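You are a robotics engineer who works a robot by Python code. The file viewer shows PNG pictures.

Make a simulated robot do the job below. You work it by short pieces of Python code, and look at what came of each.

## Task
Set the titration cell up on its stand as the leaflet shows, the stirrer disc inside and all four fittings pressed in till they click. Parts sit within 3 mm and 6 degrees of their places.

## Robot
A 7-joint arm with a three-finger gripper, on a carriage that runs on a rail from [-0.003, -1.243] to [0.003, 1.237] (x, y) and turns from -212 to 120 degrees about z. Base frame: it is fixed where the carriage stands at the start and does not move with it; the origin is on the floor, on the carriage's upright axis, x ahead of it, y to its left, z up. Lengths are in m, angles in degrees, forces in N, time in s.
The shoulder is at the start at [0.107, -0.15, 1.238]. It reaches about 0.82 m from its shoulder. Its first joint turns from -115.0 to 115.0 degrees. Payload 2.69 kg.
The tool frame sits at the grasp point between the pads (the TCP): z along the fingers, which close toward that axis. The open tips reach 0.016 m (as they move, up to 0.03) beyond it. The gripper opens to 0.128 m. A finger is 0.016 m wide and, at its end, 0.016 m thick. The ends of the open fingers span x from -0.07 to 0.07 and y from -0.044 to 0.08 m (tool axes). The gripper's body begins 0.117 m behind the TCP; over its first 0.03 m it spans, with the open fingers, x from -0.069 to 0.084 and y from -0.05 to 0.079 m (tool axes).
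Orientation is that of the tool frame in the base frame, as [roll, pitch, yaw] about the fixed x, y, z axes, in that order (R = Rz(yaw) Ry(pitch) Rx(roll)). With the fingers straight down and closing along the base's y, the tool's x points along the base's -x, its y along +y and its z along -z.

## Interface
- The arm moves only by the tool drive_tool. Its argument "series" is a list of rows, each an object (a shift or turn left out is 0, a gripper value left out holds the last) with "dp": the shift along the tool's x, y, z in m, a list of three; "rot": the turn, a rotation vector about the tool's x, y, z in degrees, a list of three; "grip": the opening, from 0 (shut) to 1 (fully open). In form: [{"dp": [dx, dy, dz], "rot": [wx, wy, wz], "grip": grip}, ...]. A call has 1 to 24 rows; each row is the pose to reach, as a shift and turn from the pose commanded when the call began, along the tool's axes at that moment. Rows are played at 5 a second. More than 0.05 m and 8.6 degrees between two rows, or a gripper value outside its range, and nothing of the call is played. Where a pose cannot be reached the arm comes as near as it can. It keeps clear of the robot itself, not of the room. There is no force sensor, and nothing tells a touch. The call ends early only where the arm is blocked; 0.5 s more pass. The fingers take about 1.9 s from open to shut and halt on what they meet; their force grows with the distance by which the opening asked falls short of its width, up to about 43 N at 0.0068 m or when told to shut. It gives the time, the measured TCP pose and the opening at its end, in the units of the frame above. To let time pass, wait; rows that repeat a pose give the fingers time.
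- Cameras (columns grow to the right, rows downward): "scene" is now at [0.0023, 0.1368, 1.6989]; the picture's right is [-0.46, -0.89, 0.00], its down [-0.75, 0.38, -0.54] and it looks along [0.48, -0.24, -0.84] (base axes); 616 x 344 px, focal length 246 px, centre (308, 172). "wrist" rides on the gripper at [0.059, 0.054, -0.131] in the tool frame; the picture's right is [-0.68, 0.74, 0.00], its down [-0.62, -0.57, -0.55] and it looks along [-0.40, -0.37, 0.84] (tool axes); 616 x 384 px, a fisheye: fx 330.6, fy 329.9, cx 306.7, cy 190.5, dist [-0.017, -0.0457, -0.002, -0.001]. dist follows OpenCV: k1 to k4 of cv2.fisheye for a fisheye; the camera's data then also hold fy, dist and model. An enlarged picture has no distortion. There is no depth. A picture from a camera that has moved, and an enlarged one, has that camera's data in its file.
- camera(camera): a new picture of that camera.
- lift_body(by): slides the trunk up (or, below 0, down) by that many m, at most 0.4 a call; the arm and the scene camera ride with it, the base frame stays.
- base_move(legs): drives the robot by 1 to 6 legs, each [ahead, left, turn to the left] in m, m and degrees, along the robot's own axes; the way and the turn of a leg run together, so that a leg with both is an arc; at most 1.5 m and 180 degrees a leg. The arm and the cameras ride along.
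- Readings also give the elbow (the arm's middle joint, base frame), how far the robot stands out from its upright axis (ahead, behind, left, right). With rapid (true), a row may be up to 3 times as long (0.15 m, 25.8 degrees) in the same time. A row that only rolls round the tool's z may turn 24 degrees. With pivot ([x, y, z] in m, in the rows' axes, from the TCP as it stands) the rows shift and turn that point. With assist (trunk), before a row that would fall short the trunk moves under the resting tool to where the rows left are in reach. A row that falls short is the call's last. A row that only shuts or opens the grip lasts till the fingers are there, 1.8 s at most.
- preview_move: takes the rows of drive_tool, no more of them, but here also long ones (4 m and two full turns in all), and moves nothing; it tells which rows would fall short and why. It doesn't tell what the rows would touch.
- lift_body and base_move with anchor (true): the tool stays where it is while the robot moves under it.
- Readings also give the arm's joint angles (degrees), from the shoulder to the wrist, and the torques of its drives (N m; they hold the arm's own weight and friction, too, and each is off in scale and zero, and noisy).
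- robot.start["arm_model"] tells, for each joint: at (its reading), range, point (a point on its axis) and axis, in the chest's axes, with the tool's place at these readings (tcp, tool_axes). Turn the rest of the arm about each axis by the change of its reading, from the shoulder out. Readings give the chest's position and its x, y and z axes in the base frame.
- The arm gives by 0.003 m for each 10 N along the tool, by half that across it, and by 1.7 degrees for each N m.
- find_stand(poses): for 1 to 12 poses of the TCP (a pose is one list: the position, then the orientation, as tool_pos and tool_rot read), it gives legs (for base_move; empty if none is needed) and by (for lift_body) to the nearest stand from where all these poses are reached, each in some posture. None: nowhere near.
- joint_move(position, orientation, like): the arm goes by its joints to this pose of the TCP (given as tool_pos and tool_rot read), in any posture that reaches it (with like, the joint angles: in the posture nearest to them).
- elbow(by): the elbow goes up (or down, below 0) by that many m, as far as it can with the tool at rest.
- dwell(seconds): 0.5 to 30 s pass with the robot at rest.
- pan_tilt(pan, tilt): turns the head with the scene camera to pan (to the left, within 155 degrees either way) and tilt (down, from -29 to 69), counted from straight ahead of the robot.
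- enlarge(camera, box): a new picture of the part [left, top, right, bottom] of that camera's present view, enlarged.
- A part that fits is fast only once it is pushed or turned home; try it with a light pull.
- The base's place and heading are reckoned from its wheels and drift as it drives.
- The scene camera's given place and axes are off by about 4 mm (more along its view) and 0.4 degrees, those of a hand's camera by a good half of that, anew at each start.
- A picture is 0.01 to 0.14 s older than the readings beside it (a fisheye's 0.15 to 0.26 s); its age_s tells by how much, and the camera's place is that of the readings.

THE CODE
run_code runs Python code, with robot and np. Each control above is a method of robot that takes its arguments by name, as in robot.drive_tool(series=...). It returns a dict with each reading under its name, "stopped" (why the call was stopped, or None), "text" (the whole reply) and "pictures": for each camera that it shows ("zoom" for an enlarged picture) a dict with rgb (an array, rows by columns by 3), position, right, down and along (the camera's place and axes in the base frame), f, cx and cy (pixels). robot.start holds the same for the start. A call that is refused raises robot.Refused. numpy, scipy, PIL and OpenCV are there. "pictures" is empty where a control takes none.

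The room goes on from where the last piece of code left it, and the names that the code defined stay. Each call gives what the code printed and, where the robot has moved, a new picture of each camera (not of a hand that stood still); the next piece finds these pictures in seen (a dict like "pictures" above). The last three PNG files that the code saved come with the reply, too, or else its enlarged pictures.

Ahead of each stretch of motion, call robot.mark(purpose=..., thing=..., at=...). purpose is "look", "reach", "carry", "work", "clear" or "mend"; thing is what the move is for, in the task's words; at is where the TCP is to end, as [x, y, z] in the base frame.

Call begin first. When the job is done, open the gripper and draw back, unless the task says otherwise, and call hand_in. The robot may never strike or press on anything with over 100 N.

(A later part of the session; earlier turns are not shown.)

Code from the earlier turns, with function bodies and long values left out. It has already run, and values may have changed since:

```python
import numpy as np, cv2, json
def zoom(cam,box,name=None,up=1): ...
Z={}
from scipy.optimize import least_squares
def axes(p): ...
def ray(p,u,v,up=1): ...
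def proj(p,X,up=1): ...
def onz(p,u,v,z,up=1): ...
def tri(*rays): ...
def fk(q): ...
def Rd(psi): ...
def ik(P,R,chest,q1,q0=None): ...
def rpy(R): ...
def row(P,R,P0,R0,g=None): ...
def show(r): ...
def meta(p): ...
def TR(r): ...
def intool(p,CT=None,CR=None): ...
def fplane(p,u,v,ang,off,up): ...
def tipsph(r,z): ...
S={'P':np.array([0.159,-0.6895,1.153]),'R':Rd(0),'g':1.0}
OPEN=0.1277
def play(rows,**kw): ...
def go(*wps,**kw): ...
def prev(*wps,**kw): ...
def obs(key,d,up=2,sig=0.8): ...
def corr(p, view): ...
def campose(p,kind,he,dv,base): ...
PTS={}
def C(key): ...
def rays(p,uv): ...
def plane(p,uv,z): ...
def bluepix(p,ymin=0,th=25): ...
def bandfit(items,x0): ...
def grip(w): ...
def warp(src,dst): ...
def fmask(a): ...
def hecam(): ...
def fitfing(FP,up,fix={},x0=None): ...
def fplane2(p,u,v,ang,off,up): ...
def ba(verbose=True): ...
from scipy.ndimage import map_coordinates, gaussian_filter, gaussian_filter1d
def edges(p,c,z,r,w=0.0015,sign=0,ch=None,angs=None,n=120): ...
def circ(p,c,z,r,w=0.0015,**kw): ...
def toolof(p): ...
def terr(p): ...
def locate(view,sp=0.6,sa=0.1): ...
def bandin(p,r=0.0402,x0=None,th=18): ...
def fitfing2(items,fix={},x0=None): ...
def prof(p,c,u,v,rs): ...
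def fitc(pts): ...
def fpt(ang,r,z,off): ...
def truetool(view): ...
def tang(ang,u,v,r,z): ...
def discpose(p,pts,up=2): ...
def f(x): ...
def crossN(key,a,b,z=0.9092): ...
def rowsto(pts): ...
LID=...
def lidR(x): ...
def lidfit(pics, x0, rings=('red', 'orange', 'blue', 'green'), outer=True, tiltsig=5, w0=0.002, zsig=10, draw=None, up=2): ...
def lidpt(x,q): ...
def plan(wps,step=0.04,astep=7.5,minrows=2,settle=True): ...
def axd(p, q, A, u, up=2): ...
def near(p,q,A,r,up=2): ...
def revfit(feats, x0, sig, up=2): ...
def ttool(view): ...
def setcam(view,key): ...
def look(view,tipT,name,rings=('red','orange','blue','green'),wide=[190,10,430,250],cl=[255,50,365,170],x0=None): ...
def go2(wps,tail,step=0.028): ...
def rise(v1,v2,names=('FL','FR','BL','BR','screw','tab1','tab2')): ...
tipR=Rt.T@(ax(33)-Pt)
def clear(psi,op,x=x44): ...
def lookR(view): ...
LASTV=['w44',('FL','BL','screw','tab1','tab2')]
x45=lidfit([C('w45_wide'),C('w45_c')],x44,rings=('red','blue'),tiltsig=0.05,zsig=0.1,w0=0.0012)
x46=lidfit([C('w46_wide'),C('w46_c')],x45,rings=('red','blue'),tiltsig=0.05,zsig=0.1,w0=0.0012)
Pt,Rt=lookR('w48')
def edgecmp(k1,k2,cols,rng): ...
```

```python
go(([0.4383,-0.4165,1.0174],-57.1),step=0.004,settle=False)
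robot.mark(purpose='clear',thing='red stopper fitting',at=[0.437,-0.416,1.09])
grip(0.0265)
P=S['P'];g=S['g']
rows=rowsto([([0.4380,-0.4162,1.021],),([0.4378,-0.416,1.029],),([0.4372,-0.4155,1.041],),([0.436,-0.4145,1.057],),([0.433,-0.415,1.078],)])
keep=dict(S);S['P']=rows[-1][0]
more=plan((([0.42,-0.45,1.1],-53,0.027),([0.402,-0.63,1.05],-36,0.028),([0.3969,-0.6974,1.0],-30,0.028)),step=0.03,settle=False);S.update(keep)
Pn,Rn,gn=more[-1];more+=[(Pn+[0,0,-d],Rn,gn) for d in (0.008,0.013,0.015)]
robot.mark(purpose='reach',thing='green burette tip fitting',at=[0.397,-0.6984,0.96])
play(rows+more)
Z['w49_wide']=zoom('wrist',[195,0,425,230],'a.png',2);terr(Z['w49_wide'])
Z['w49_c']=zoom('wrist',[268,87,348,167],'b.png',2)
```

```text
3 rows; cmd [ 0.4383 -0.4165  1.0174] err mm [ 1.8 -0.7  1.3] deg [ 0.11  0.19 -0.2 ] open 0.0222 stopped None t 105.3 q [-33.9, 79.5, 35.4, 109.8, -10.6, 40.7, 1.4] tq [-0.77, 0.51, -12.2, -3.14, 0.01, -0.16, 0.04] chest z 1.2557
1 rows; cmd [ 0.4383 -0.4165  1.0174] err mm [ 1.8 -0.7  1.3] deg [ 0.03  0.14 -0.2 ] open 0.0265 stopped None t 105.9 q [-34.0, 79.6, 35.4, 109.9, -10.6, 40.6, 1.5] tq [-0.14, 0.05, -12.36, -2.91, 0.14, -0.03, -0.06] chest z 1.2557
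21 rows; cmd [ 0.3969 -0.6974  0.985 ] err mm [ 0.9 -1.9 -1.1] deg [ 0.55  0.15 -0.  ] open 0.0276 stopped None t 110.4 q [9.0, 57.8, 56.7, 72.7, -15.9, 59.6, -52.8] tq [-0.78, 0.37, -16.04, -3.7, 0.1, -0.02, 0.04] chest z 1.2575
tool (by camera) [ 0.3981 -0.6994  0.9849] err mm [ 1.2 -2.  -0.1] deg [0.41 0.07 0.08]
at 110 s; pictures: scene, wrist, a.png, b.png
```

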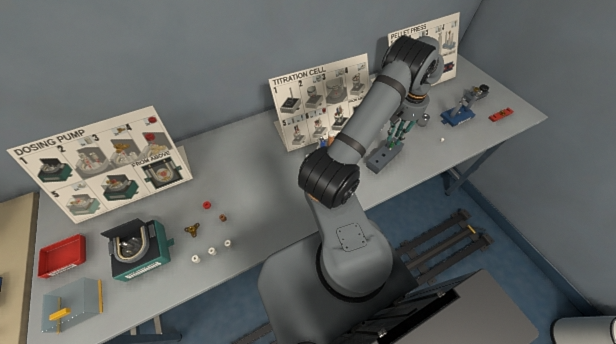

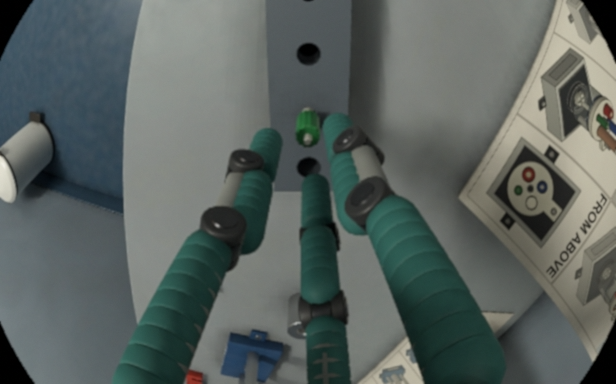

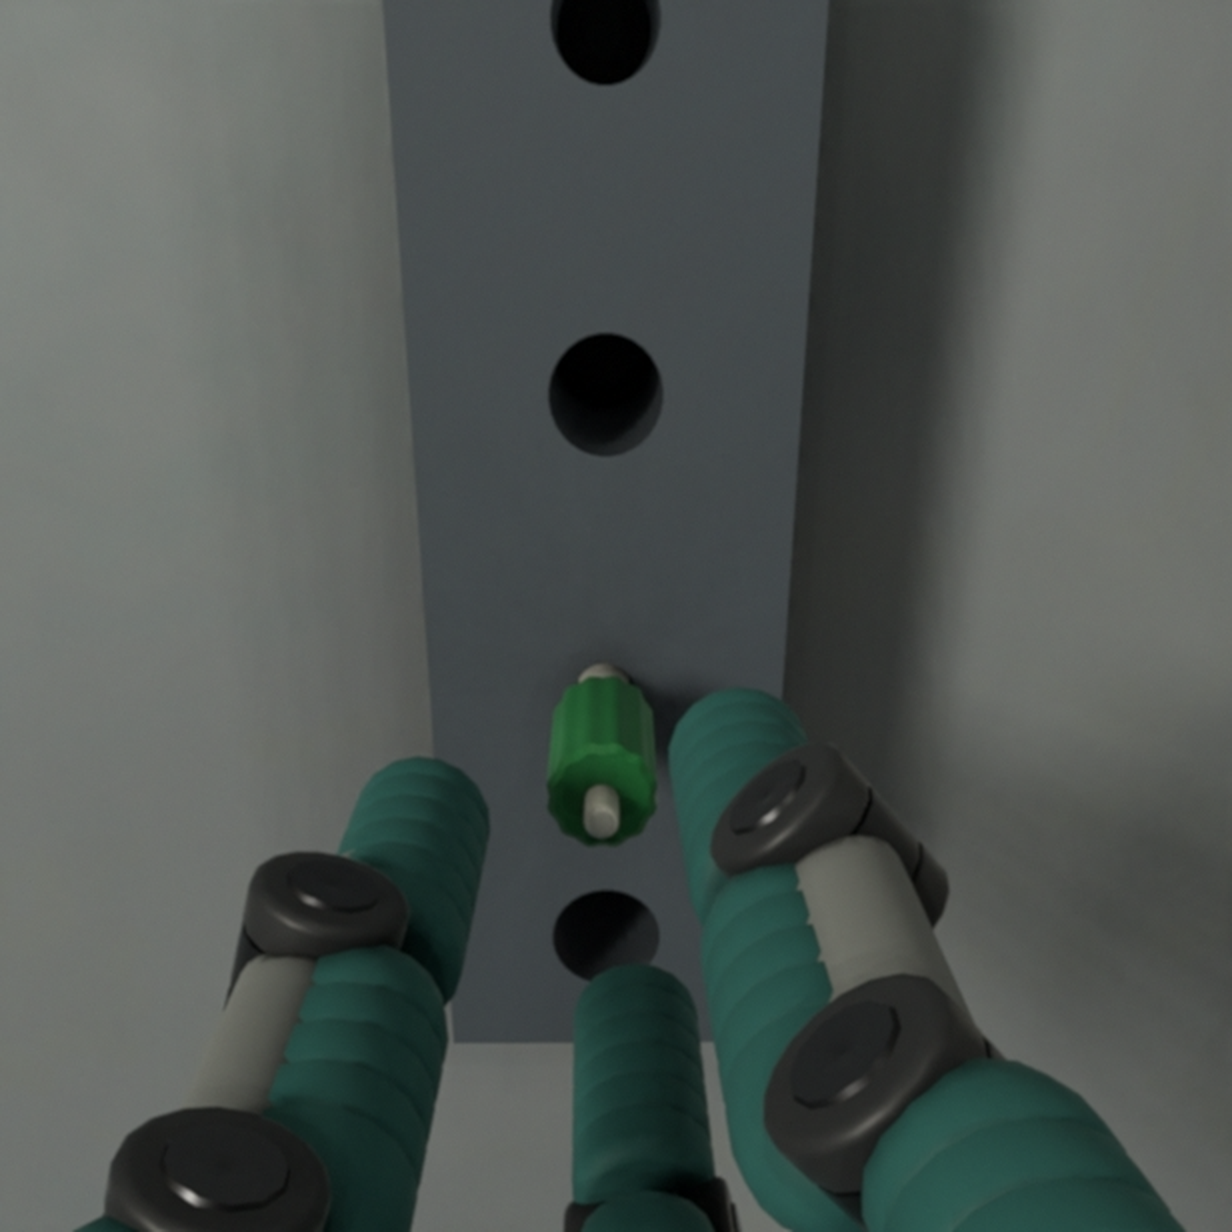

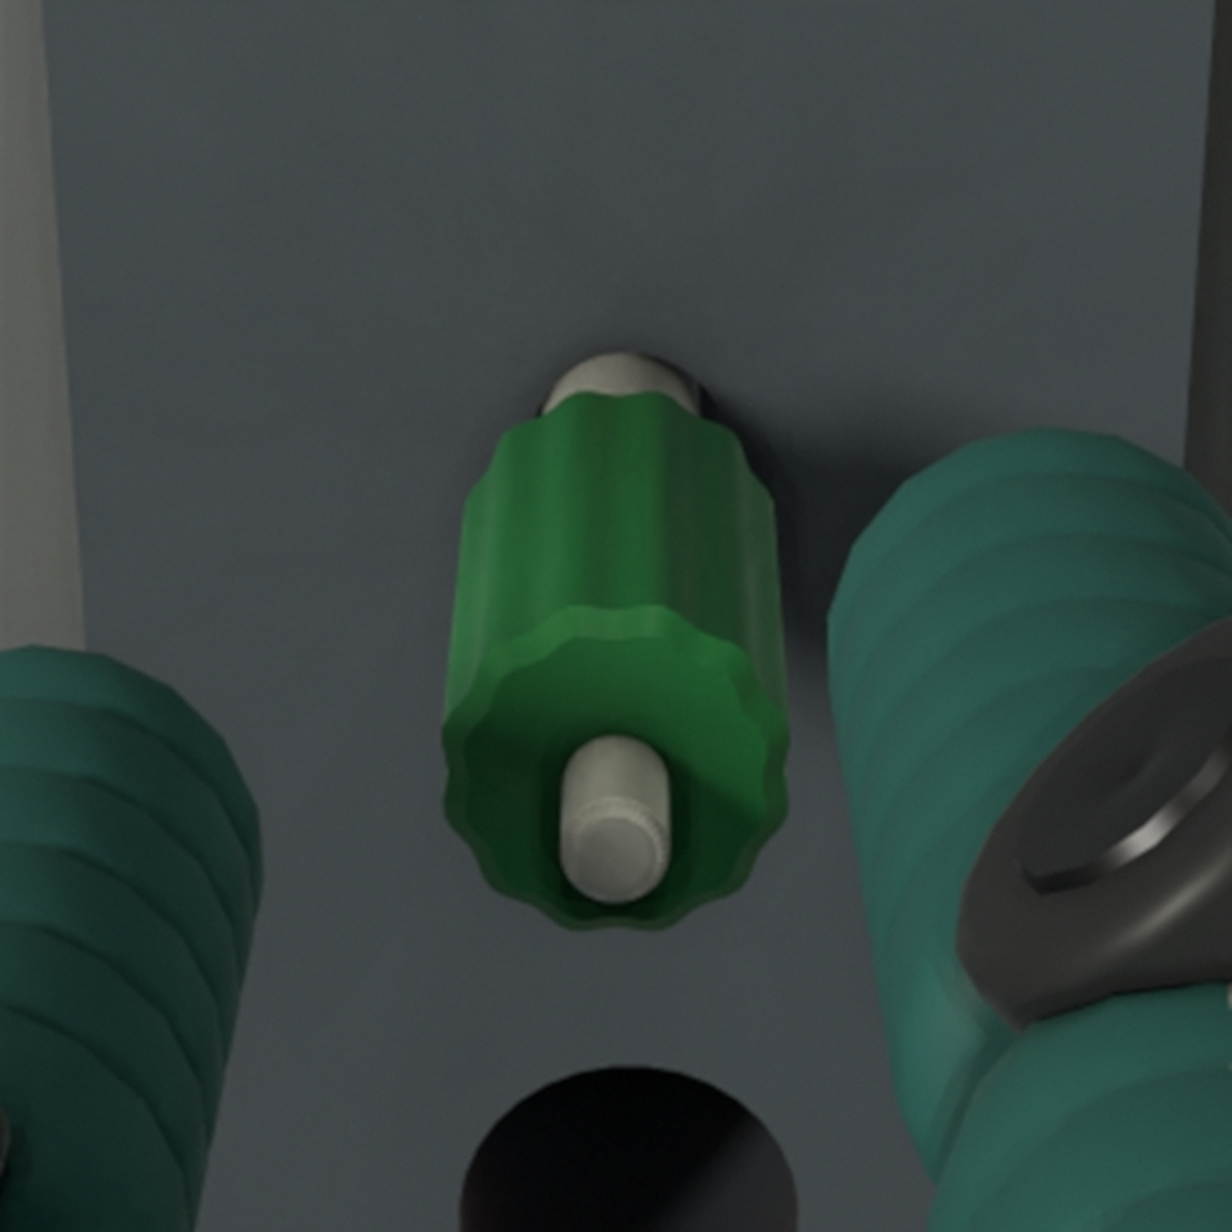

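```python
PTS['hO']=np.r_[circ(C('w35_c'),[0.3854,-0.6586],0.8943,0.008,0.001,sign=1,angs=np.arange(-40,110,3))[0][:2],0.8943];print(PTS['hO'])
obs('w49_wide',dict(rk3=(454,1042)))
obs('w49_c',dict(gtop=(615,858)))
hO=circ(C('w42_wide'),[0.3854,-0.6586],0.8943,0.008,0.001,sign=1);print(hO);PTS['hO']=np.r_[hO[0][:2],0.8943]
obs('w49_wide',dict(hO=(605.5,396)))
locate('w49',1.0,0.06);Pt,Rt=truetool('w49');print('gtop-tool',(PTS['gtop']-Pt)*1000)
GF=[('w49_c','sh',[(582,391),(658,391),(506,432),(736,431),(466,503),(773,502)]),('w49_c','top',[(575,605),(662,605),(745,650),(490,650)]),('w49_c','pb',[(615,734),(578,747),(652,747)]),('w49_c','st',[(542,410),(698,405)]),
('w27_gr','sh',[(745,260),(672,276),(622,320)]),('w27_gr','top',[(722,506),(655,519),(790,524),(600,565),(843,572)]),('w27_gr','pb',[(716,615)]),
('w42_wide','sh',[(410,418),(450,421),(490,470)]),('w5_rack','sh',[(585,786),(557,793),(618,794)]),('w5_rack','st',[(581,780),(632,788),(602,728),(653,735)]),('w0_rack','sh',[(487,835),(505,837)]),('w0_rack','st',[(465,825),(516,825)]),('w1_rack','st',[(449,840),(497,822)]),('w1_rack','sh',[(487,834),(510,833)])]
def gf(x):
    u=np.array([np.tan(np.radians(x[3])),np.tan(np.radians(x[4])),-1.]);u/=np.linalg.norm(u);A=x[:3]*1e-3;out=[(x[:3]-PTS['gtop']*1000)/1.5]
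    for k,kind,pts in GF:
        p=C(k);D=rays(p,np.array(pts,float)/2);o=p['position'];w=0.4 if k[:3] in('w0_','w1_') else 1
        if kind=='st': n=np.cross(D,u);n/=np.linalg.norm(n,axis=1)[:,None];out.append(w*(np.abs(n@(o-A))*1000-x[9]))
        else:
            r_,s_={'sh':(x[5],x[6]),'top':(x[5],x[7]),'pb':(2.2,x[8])}[kind];c=A+u*s_*1e-3;X=o+D*(((c-o)@u)/(D@u))[:,None];out.append(w*(np.linalg.norm(X-c,axis=1)*1000-r_))
    return np.concatenate(out)/0.1
s=least_squares(gf,np.r_[PTS['gtop']*1000,0,0,7.4,36.6,9,8,4],loss='soft_l1');print(s.x.round(2),(s.fun*0.1).round(2));xg=s.x
```

```text
[ 0.3854 -0.6583  0.8943]
(array([ 0.3854, -0.6587,  0.0081]), 109, 109)
w49 dv [-0.56 -0.34  0.61 -0.02  0.   -0.01] res [-0.3  0.9 -0.  -0.2  0.2  0.1]
w49 true tool [ 0.3973 -0.7001  0.9857] minus cmd mm [ 0.4 -2.7  0.7] deg [0.39 0.07 0.07]
gtop-tool [ -0.2262   1.6544 -37.5395]
[ 397.01 -698.3   948.13    1.1    -1.49    7.47   37.22    8.82    7.5     4.04] [-0.01  0.07 -0.    0.06  0.05  0.09  0.16  0.02 -0.07 -0.02  0.02  0.03 -0.03  0.    0.08 -0.    0.05 -0.23  0.16  0.1   0.1   0.1  -0.01  0.03
 -0.28 -0.14 -0.03 -0.28 -0.18 -0.02  0.02 -0.08 -0.01 -0.07  0.11 -0.1   0.27 -0.1  -0.03 -0.05  0.08 -0.09  0.08 -0.18 -0.1 ]
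at 110 s; pictures: none, as the robot has not moved
```

```python
print(circ(C('w49_wide'),[0.4119,-0.7422],0.8943,0.0092,0.001,sign=1))
go(([0.3981,-0.6984,0.9594],-30,0.025),step=0.011)
Z['w50_wide']=zoom('wrist',[195,0,425,230],'a.png',2);terr(Z['w50_wide'])
setcam('w50','w50_wide');Pt,Rt=truetool('w50')
h=circ(C('w50_wide'),[0.3854,-0.6586],0.8943,0.0081,0.002,sign=1);print(h)
```

```text
(array([ 0.412 , -0.7423,  0.0092]), 98, 109)
6 rows; cmd [ 0.3981 -0.6984  0.9594] err mm [ 0.7 -1.  -0.2] deg [ 0.19  0.12 -0.1 ] open 0.0258 stopped None t 112.0 q [8.7, 58.1, 60.1, 72.2, -14.8, 55.8, -51.4] tq [-0.67, 0.34, -16.34, -3.63, 0.01, -0.06, 0.03] chest z 1.2575
tool (by camera) [ 0.3988 -0.6985  0.9592] err mm [ 0.7 -0.1 -0.2] deg [ 0.16 -0.06  0.05]
w50 true tool [ 0.3986 -0.6988  0.9593] minus cmd mm [ 0.5 -0.4 -0.1] deg [ 0.16 -0.06  0.05]
(array([ 0.3857, -0.6569,  0.0081]), 120, 120)
at 112 s; pictures: scene, wrist, a.png
```

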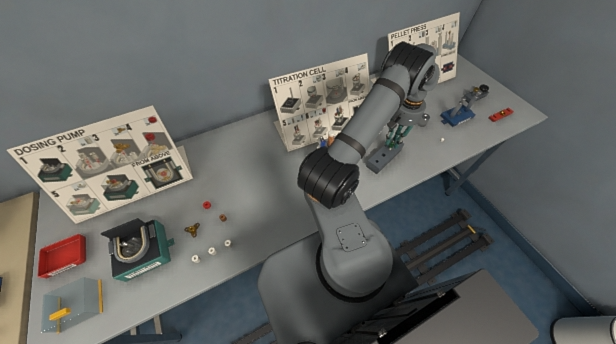

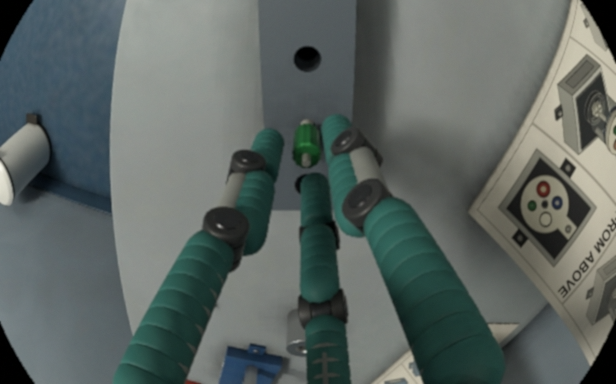

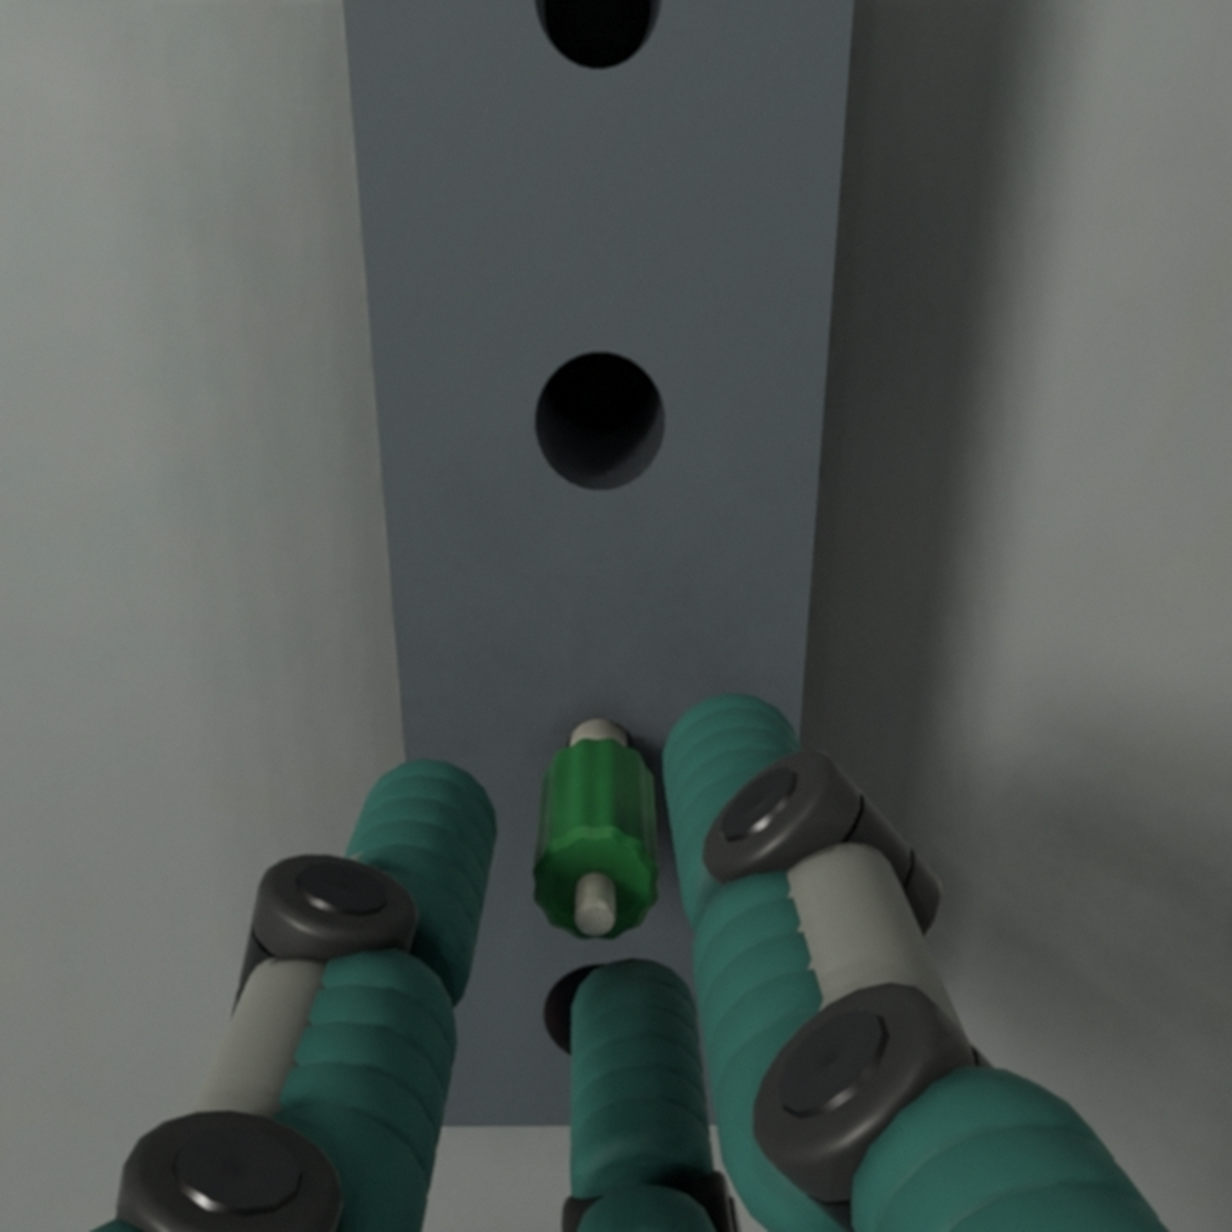

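```python
import inspect
print(S['P'],S['g']*OPEN)
Z['w51_c']=zoom('wrist',[250,75,370,195],'b.png',2)
robot.mark(purpose='reach',thing='green burette tip fitting',at=list(map(float,S['P'])))
r=grip(0.005)
Z['w52_wide']=zoom('wrist',[190,10,430,250],'c.png',2)
Z['w52_c']=zoom('wrist',[250,75,370,195],'a.png',2)
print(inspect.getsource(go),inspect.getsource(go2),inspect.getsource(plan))
```

```text
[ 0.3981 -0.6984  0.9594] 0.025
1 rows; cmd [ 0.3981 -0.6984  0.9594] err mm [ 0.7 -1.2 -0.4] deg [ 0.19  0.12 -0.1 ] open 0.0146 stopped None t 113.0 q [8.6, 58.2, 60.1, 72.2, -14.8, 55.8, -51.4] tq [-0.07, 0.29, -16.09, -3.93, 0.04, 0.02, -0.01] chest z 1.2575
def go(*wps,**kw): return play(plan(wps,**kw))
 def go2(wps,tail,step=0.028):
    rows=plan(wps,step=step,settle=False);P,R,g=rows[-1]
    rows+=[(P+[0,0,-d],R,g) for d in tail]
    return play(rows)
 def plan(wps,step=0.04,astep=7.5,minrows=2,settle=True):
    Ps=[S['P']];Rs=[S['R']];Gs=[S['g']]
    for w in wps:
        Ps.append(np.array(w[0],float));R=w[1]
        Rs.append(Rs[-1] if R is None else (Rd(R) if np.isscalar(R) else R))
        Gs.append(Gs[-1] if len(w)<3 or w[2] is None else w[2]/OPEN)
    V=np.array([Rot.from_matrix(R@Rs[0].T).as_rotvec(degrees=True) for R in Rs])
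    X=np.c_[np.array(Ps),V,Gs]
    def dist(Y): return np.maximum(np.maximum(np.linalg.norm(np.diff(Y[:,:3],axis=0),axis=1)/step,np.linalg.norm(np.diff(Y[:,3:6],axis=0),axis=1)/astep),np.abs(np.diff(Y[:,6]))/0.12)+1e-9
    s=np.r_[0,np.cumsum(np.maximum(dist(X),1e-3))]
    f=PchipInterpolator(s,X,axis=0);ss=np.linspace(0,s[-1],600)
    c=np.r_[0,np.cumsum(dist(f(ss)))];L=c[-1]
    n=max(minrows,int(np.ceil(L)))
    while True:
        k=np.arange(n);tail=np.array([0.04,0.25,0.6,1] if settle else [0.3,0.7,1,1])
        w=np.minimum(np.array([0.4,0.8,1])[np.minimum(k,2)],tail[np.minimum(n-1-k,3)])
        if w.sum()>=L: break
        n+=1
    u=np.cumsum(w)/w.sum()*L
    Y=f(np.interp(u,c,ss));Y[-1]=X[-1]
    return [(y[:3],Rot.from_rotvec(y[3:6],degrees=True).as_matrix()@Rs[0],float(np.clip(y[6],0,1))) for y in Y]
at 113 s; pictures: scene, wrist, b.png, c.png, a.png
```

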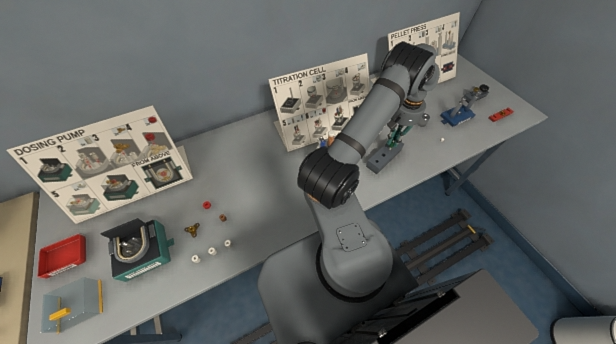

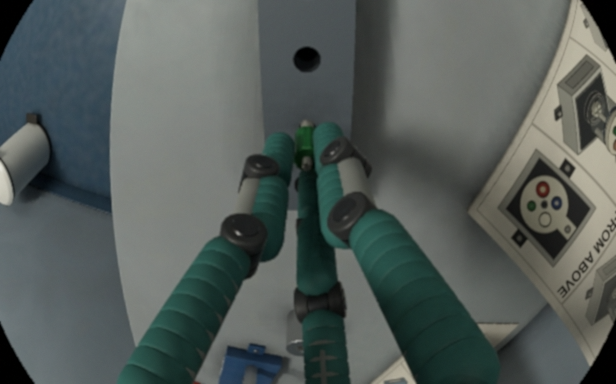

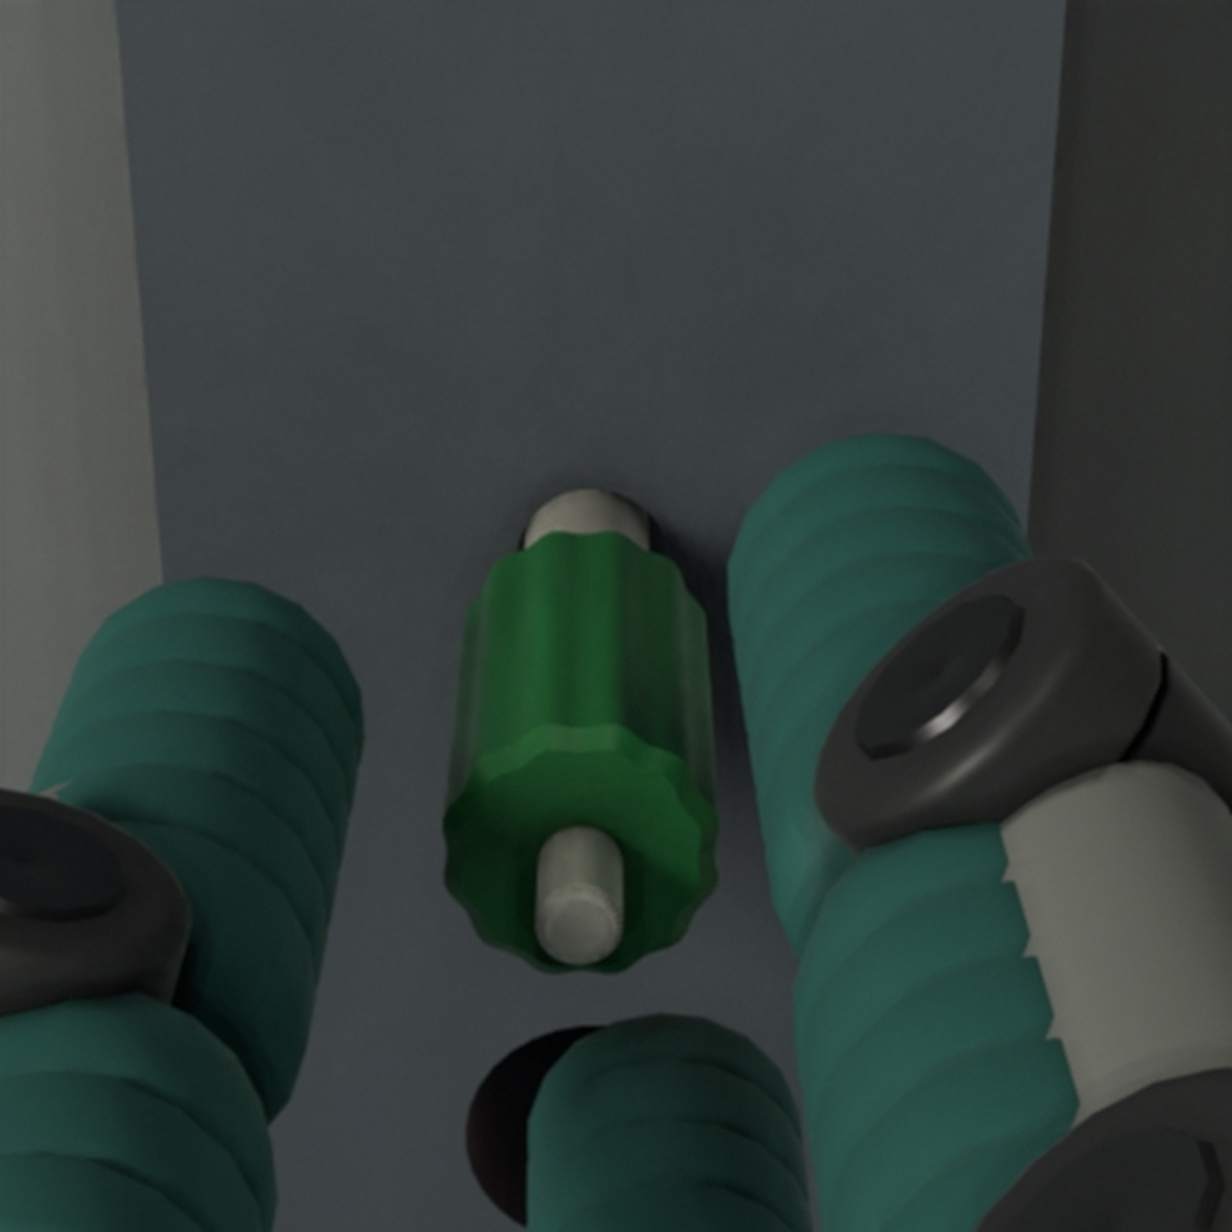

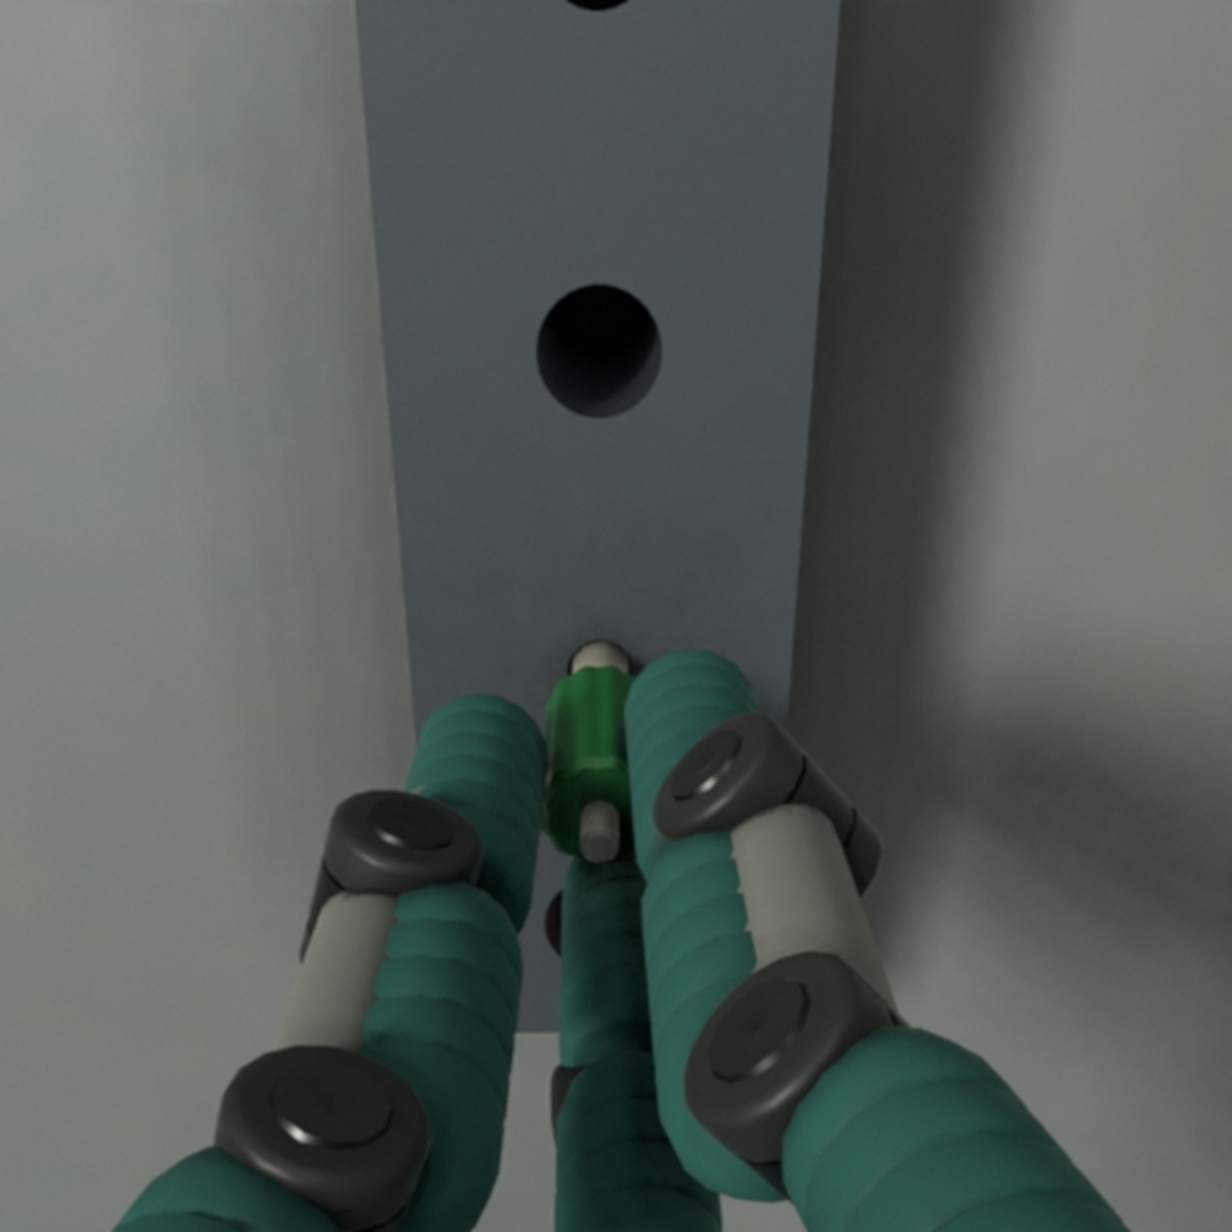

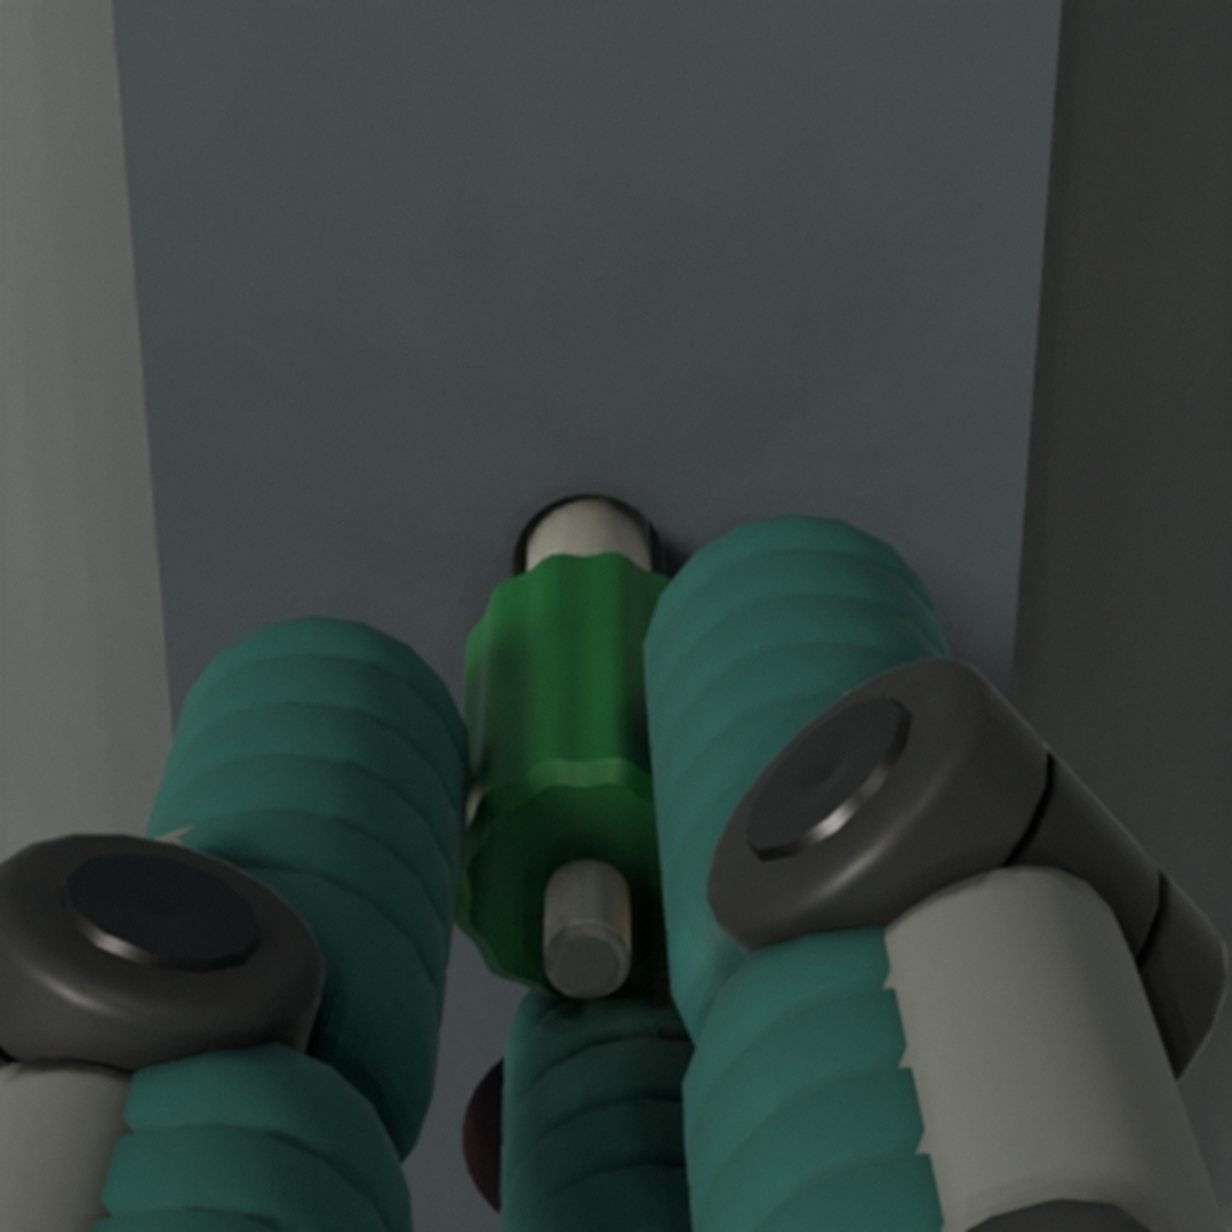

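```python
P0=S['P'].copy()
tg=np.array([0.4387-0.0008,-0.4496+0.0010,1.096])
wps=[(P0+[0,0,0.035],-30),(P0+[0,0,0.07],-30),((0.402,-0.675,1.075),-30),((0.418,-0.57,1.115),-30),((0.433,-0.475,1.118),-30),(tg+[0,0,0.008],-30)]
rows=plan(wps,step=0.028,settle=False)
for P,R,g in rows: print(P.round(4))
print(PTS)
```

```text
[ 0.3981 -0.6984  0.9705]
[ 0.3981 -0.6984  0.9926]
[ 0.3981 -0.6984  1.0202]
[ 0.3988 -0.6942  1.0472]
[ 0.4013 -0.6795  1.0704]
[ 0.4047 -0.6581  1.0873]
[ 0.4084 -0.6336  1.0995]
[ 0.4123 -0.6077  1.1084]
[ 0.4163 -0.581   1.1139]
[ 0.4205 -0.5538  1.1159]
[ 0.4247 -0.5265  1.117 ]
[ 0.429  -0.4992  1.1178]
[ 0.4335 -0.4719  1.1177]
[ 0.4366 -0.4552  1.1088]
[ 0.4379 -0.4486  1.104 ]
{'red': array([ 0.3392, -0.1639,  0.8674]), 'green': array([ 0.3118, -0.1804,  0.8674]), 'orange': array([ 0.3281, -0.2079,  0.8674]), 'blue': array([ 0.3558, -0.1915,  0.8674]), 'knob': array([ 0.3335, -0.186 ,  0.8848]), 'c1': array([ 0.3657, -0.2154,  0.8674]), 'c2': array([ 0.3447, -0.2279,  0.8672]), 'FL': array([ 0.4049, -0.3844,  0.8944]), 'FR': array([ 0.4045, -0.4837,  0.8945]), 'BL': array([ 0.5242, -0.3846,  0.8944]), 'BR': array([ 0.5238, -0.4841,  0.8946]), 'screw': array([ 0.4546, -0.3662,  0.8567]), 'tab1': array([ 0.4663, -0.3565,  0.8528]), 'tab2': array([ 0.443 , -0.3565,  0.8522]), 'rod': array([ 0.5111, -0.4344,  0.9957]), 'btop': array([ 0.372 , -0.6161,  0.9645]), 'otop': array([ 0.3855, -0.6586,  0.9653]), 'gtop': array([ 0.397 , -0.6984,  0.9481]), 'rk2': array([ 0.3921, -0.5869,  0.8942]), 'rb2': array([ 0.392 , -0.587 ,  0.8513]), 'rk4': array([ 0.4454, -0.7548,  0.8943]), 'rtop': array([ 0.4119, -0.7422,  0.9126]), 'rk1': array([ 0.3389, -0.6037,  0.8942]), 'rk3': array([ 0.3919, -0.7717,  0.8942]), 'rb1': array([ 0.3391, -0.6037,  0.8512]), 't1':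 array([ 0.379 , -0.2384,  0.8674]), 't2': array([ 0.3584, -0.2506,  0.8672]), 'thole': array([ 0.3631, -0.2349,  0.8673]), 'disc': array([ 0.3032, -0.4213,  0.8611]), 'hO': array([ 0.3854, -0.6587,  0.8943])}
at 113 s; pictures: none, as the robot has not moved
```

```python
robot.mark(purpose='carry',thing='green burette tip fitting',at=[float(tg[0]),float(tg[1]),1.0275])
r=go2(wps,[0.006,0.009,0.010])
Z['w53_wide']=zoom('wrist',[190,10,430,250],'b.png',2)
Z['w53_c']=zoom('wrist',[250,65,370,185],'a.png',2)
Z['s53']=zoom('scene',[300,110,360,180],'c.png',1)
```

```text
18 rows; cmd [ 0.4379 -0.4486  1.094 ] err mm [ 0.6 -0.6  2. ] deg [ 0.19  0.12 -0.1 ] open 0.0146 stopped None t 116.9 q [-22.7, 70.8, 24.5, 107.1, -15.0, 56.7, -33.1] tq [-0.66, 0.1, -10.88, -4.1, 0.03, 0.02, 0.02] chest z 1.256
at 117 s; pictures: scene, wrist, b.png, a.png, c.png
```

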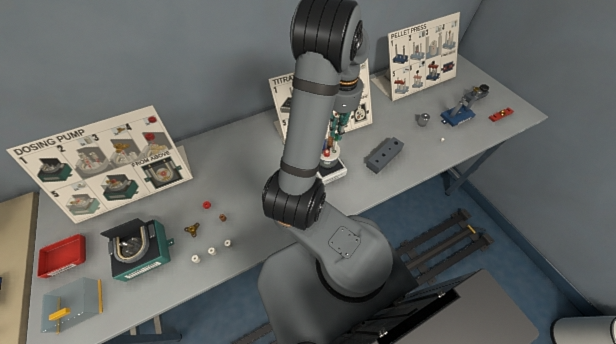

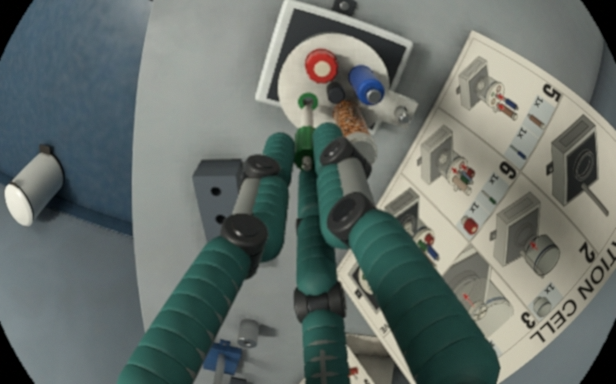

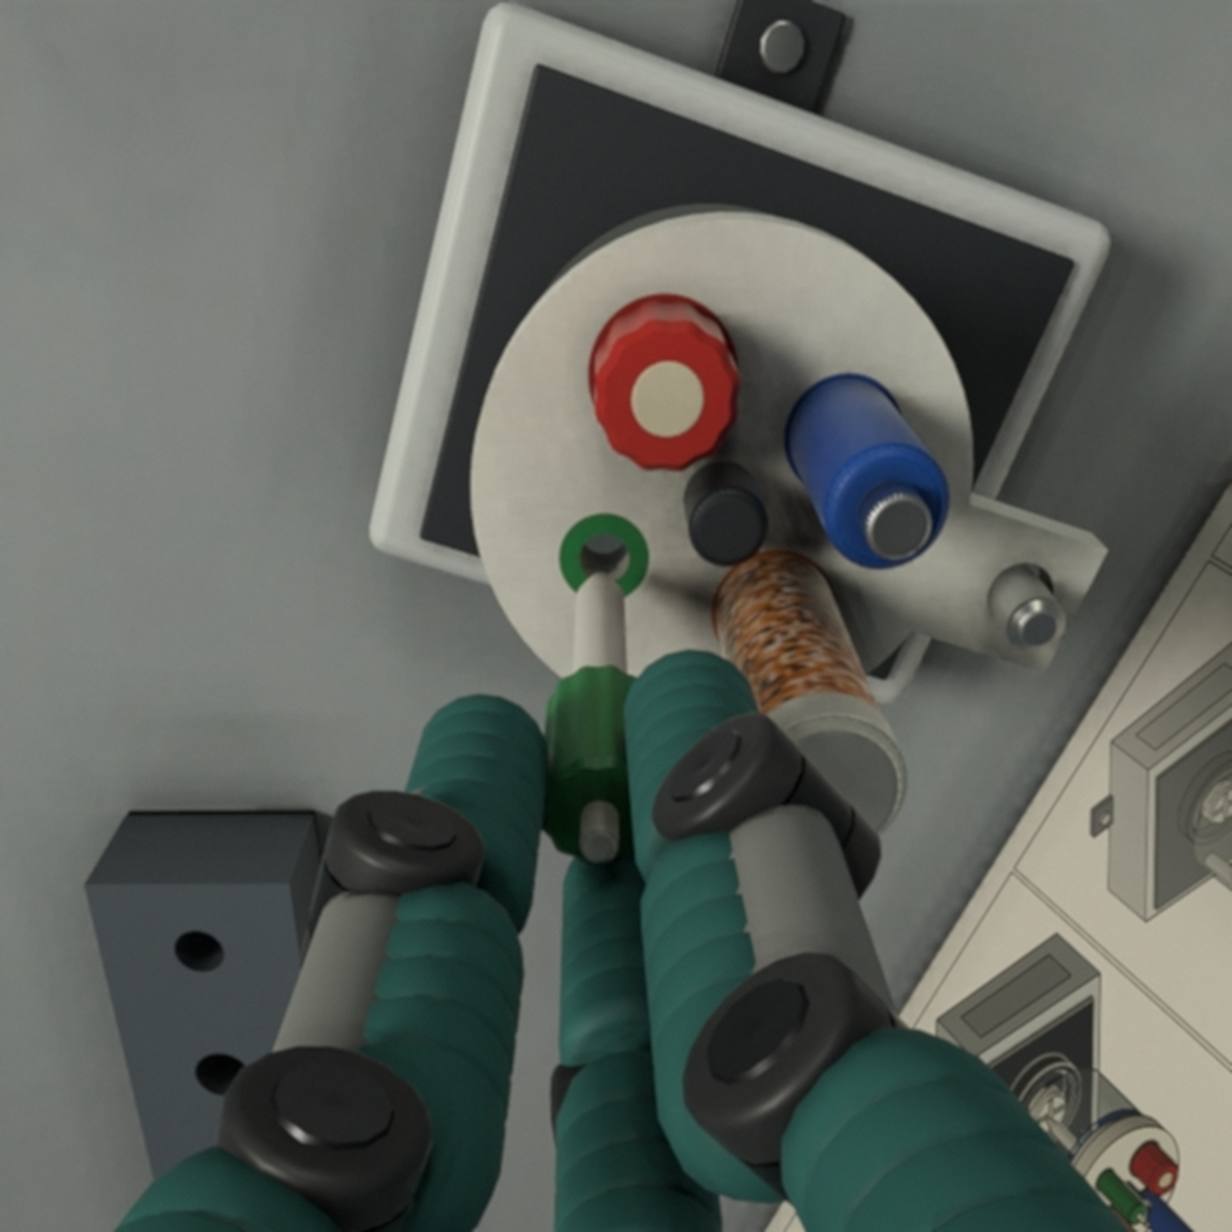

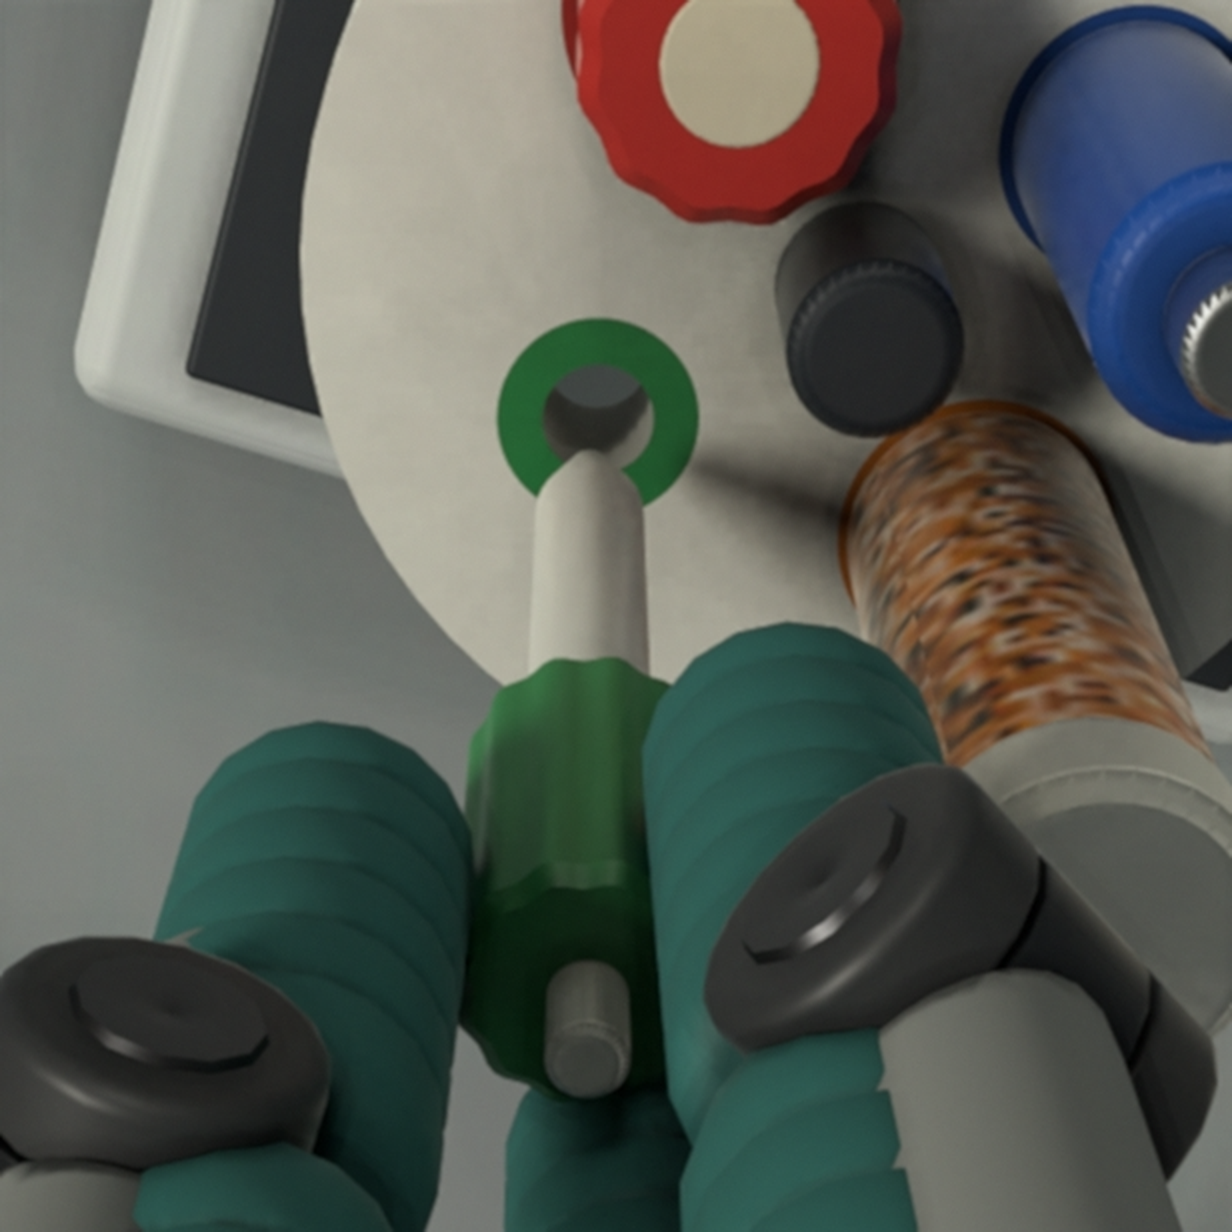

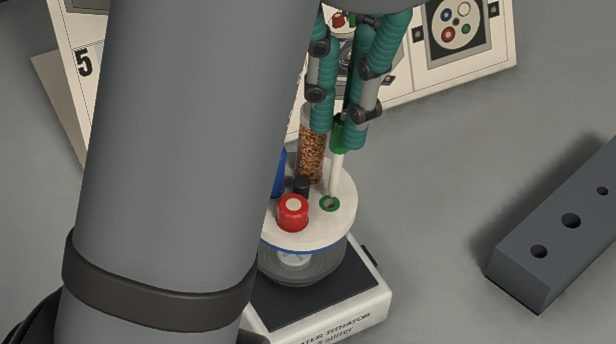

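```python
Z['w54_wide']=zoom('wrist',[190,10,430,250])
Z['w54_c']=zoom('wrist',[250,65,370,185])
Z['w54_t']=zoom('wrist',[275,80,339,144],'a.png',2)
Z['w54_u']=zoom('wrist',[275,120,339,184],'b.png',2)
Z['s54']=zoom('scene',[315,130,347,162],'c.png',2)
print([ (k,Z[k]['rgb'].shape,Z[k]['position']) for k in ['w53_c','w54_c','w54_t','s54']])
edgecmp('w53_c','w54_c',[299,299],[(150,170),(175,190)])
setcam('w54','w54_wide');Pt,Rt=truetool('w54')
x54=lidfit([C('w54_wide'),C('w54_c')],[454.7,-433.6,980.2,0,0,0],rings=('green',),w0=0.003,tiltsig=0.05,zsig=0.5)
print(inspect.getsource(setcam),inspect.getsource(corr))
```

```text
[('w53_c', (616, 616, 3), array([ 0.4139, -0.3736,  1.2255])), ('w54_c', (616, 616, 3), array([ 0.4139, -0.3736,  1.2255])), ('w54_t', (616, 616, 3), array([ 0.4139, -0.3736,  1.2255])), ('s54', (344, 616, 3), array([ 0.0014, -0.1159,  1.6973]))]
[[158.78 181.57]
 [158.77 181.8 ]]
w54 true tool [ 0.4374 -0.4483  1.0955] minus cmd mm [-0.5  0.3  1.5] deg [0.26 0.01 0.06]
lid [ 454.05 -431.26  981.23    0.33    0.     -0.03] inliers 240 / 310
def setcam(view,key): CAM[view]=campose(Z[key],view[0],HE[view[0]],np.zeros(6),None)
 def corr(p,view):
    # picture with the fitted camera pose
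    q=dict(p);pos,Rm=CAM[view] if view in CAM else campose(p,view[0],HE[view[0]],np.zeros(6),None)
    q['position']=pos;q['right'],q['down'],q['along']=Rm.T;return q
at 117 s; pictures: a.png, b.png, c.png
```

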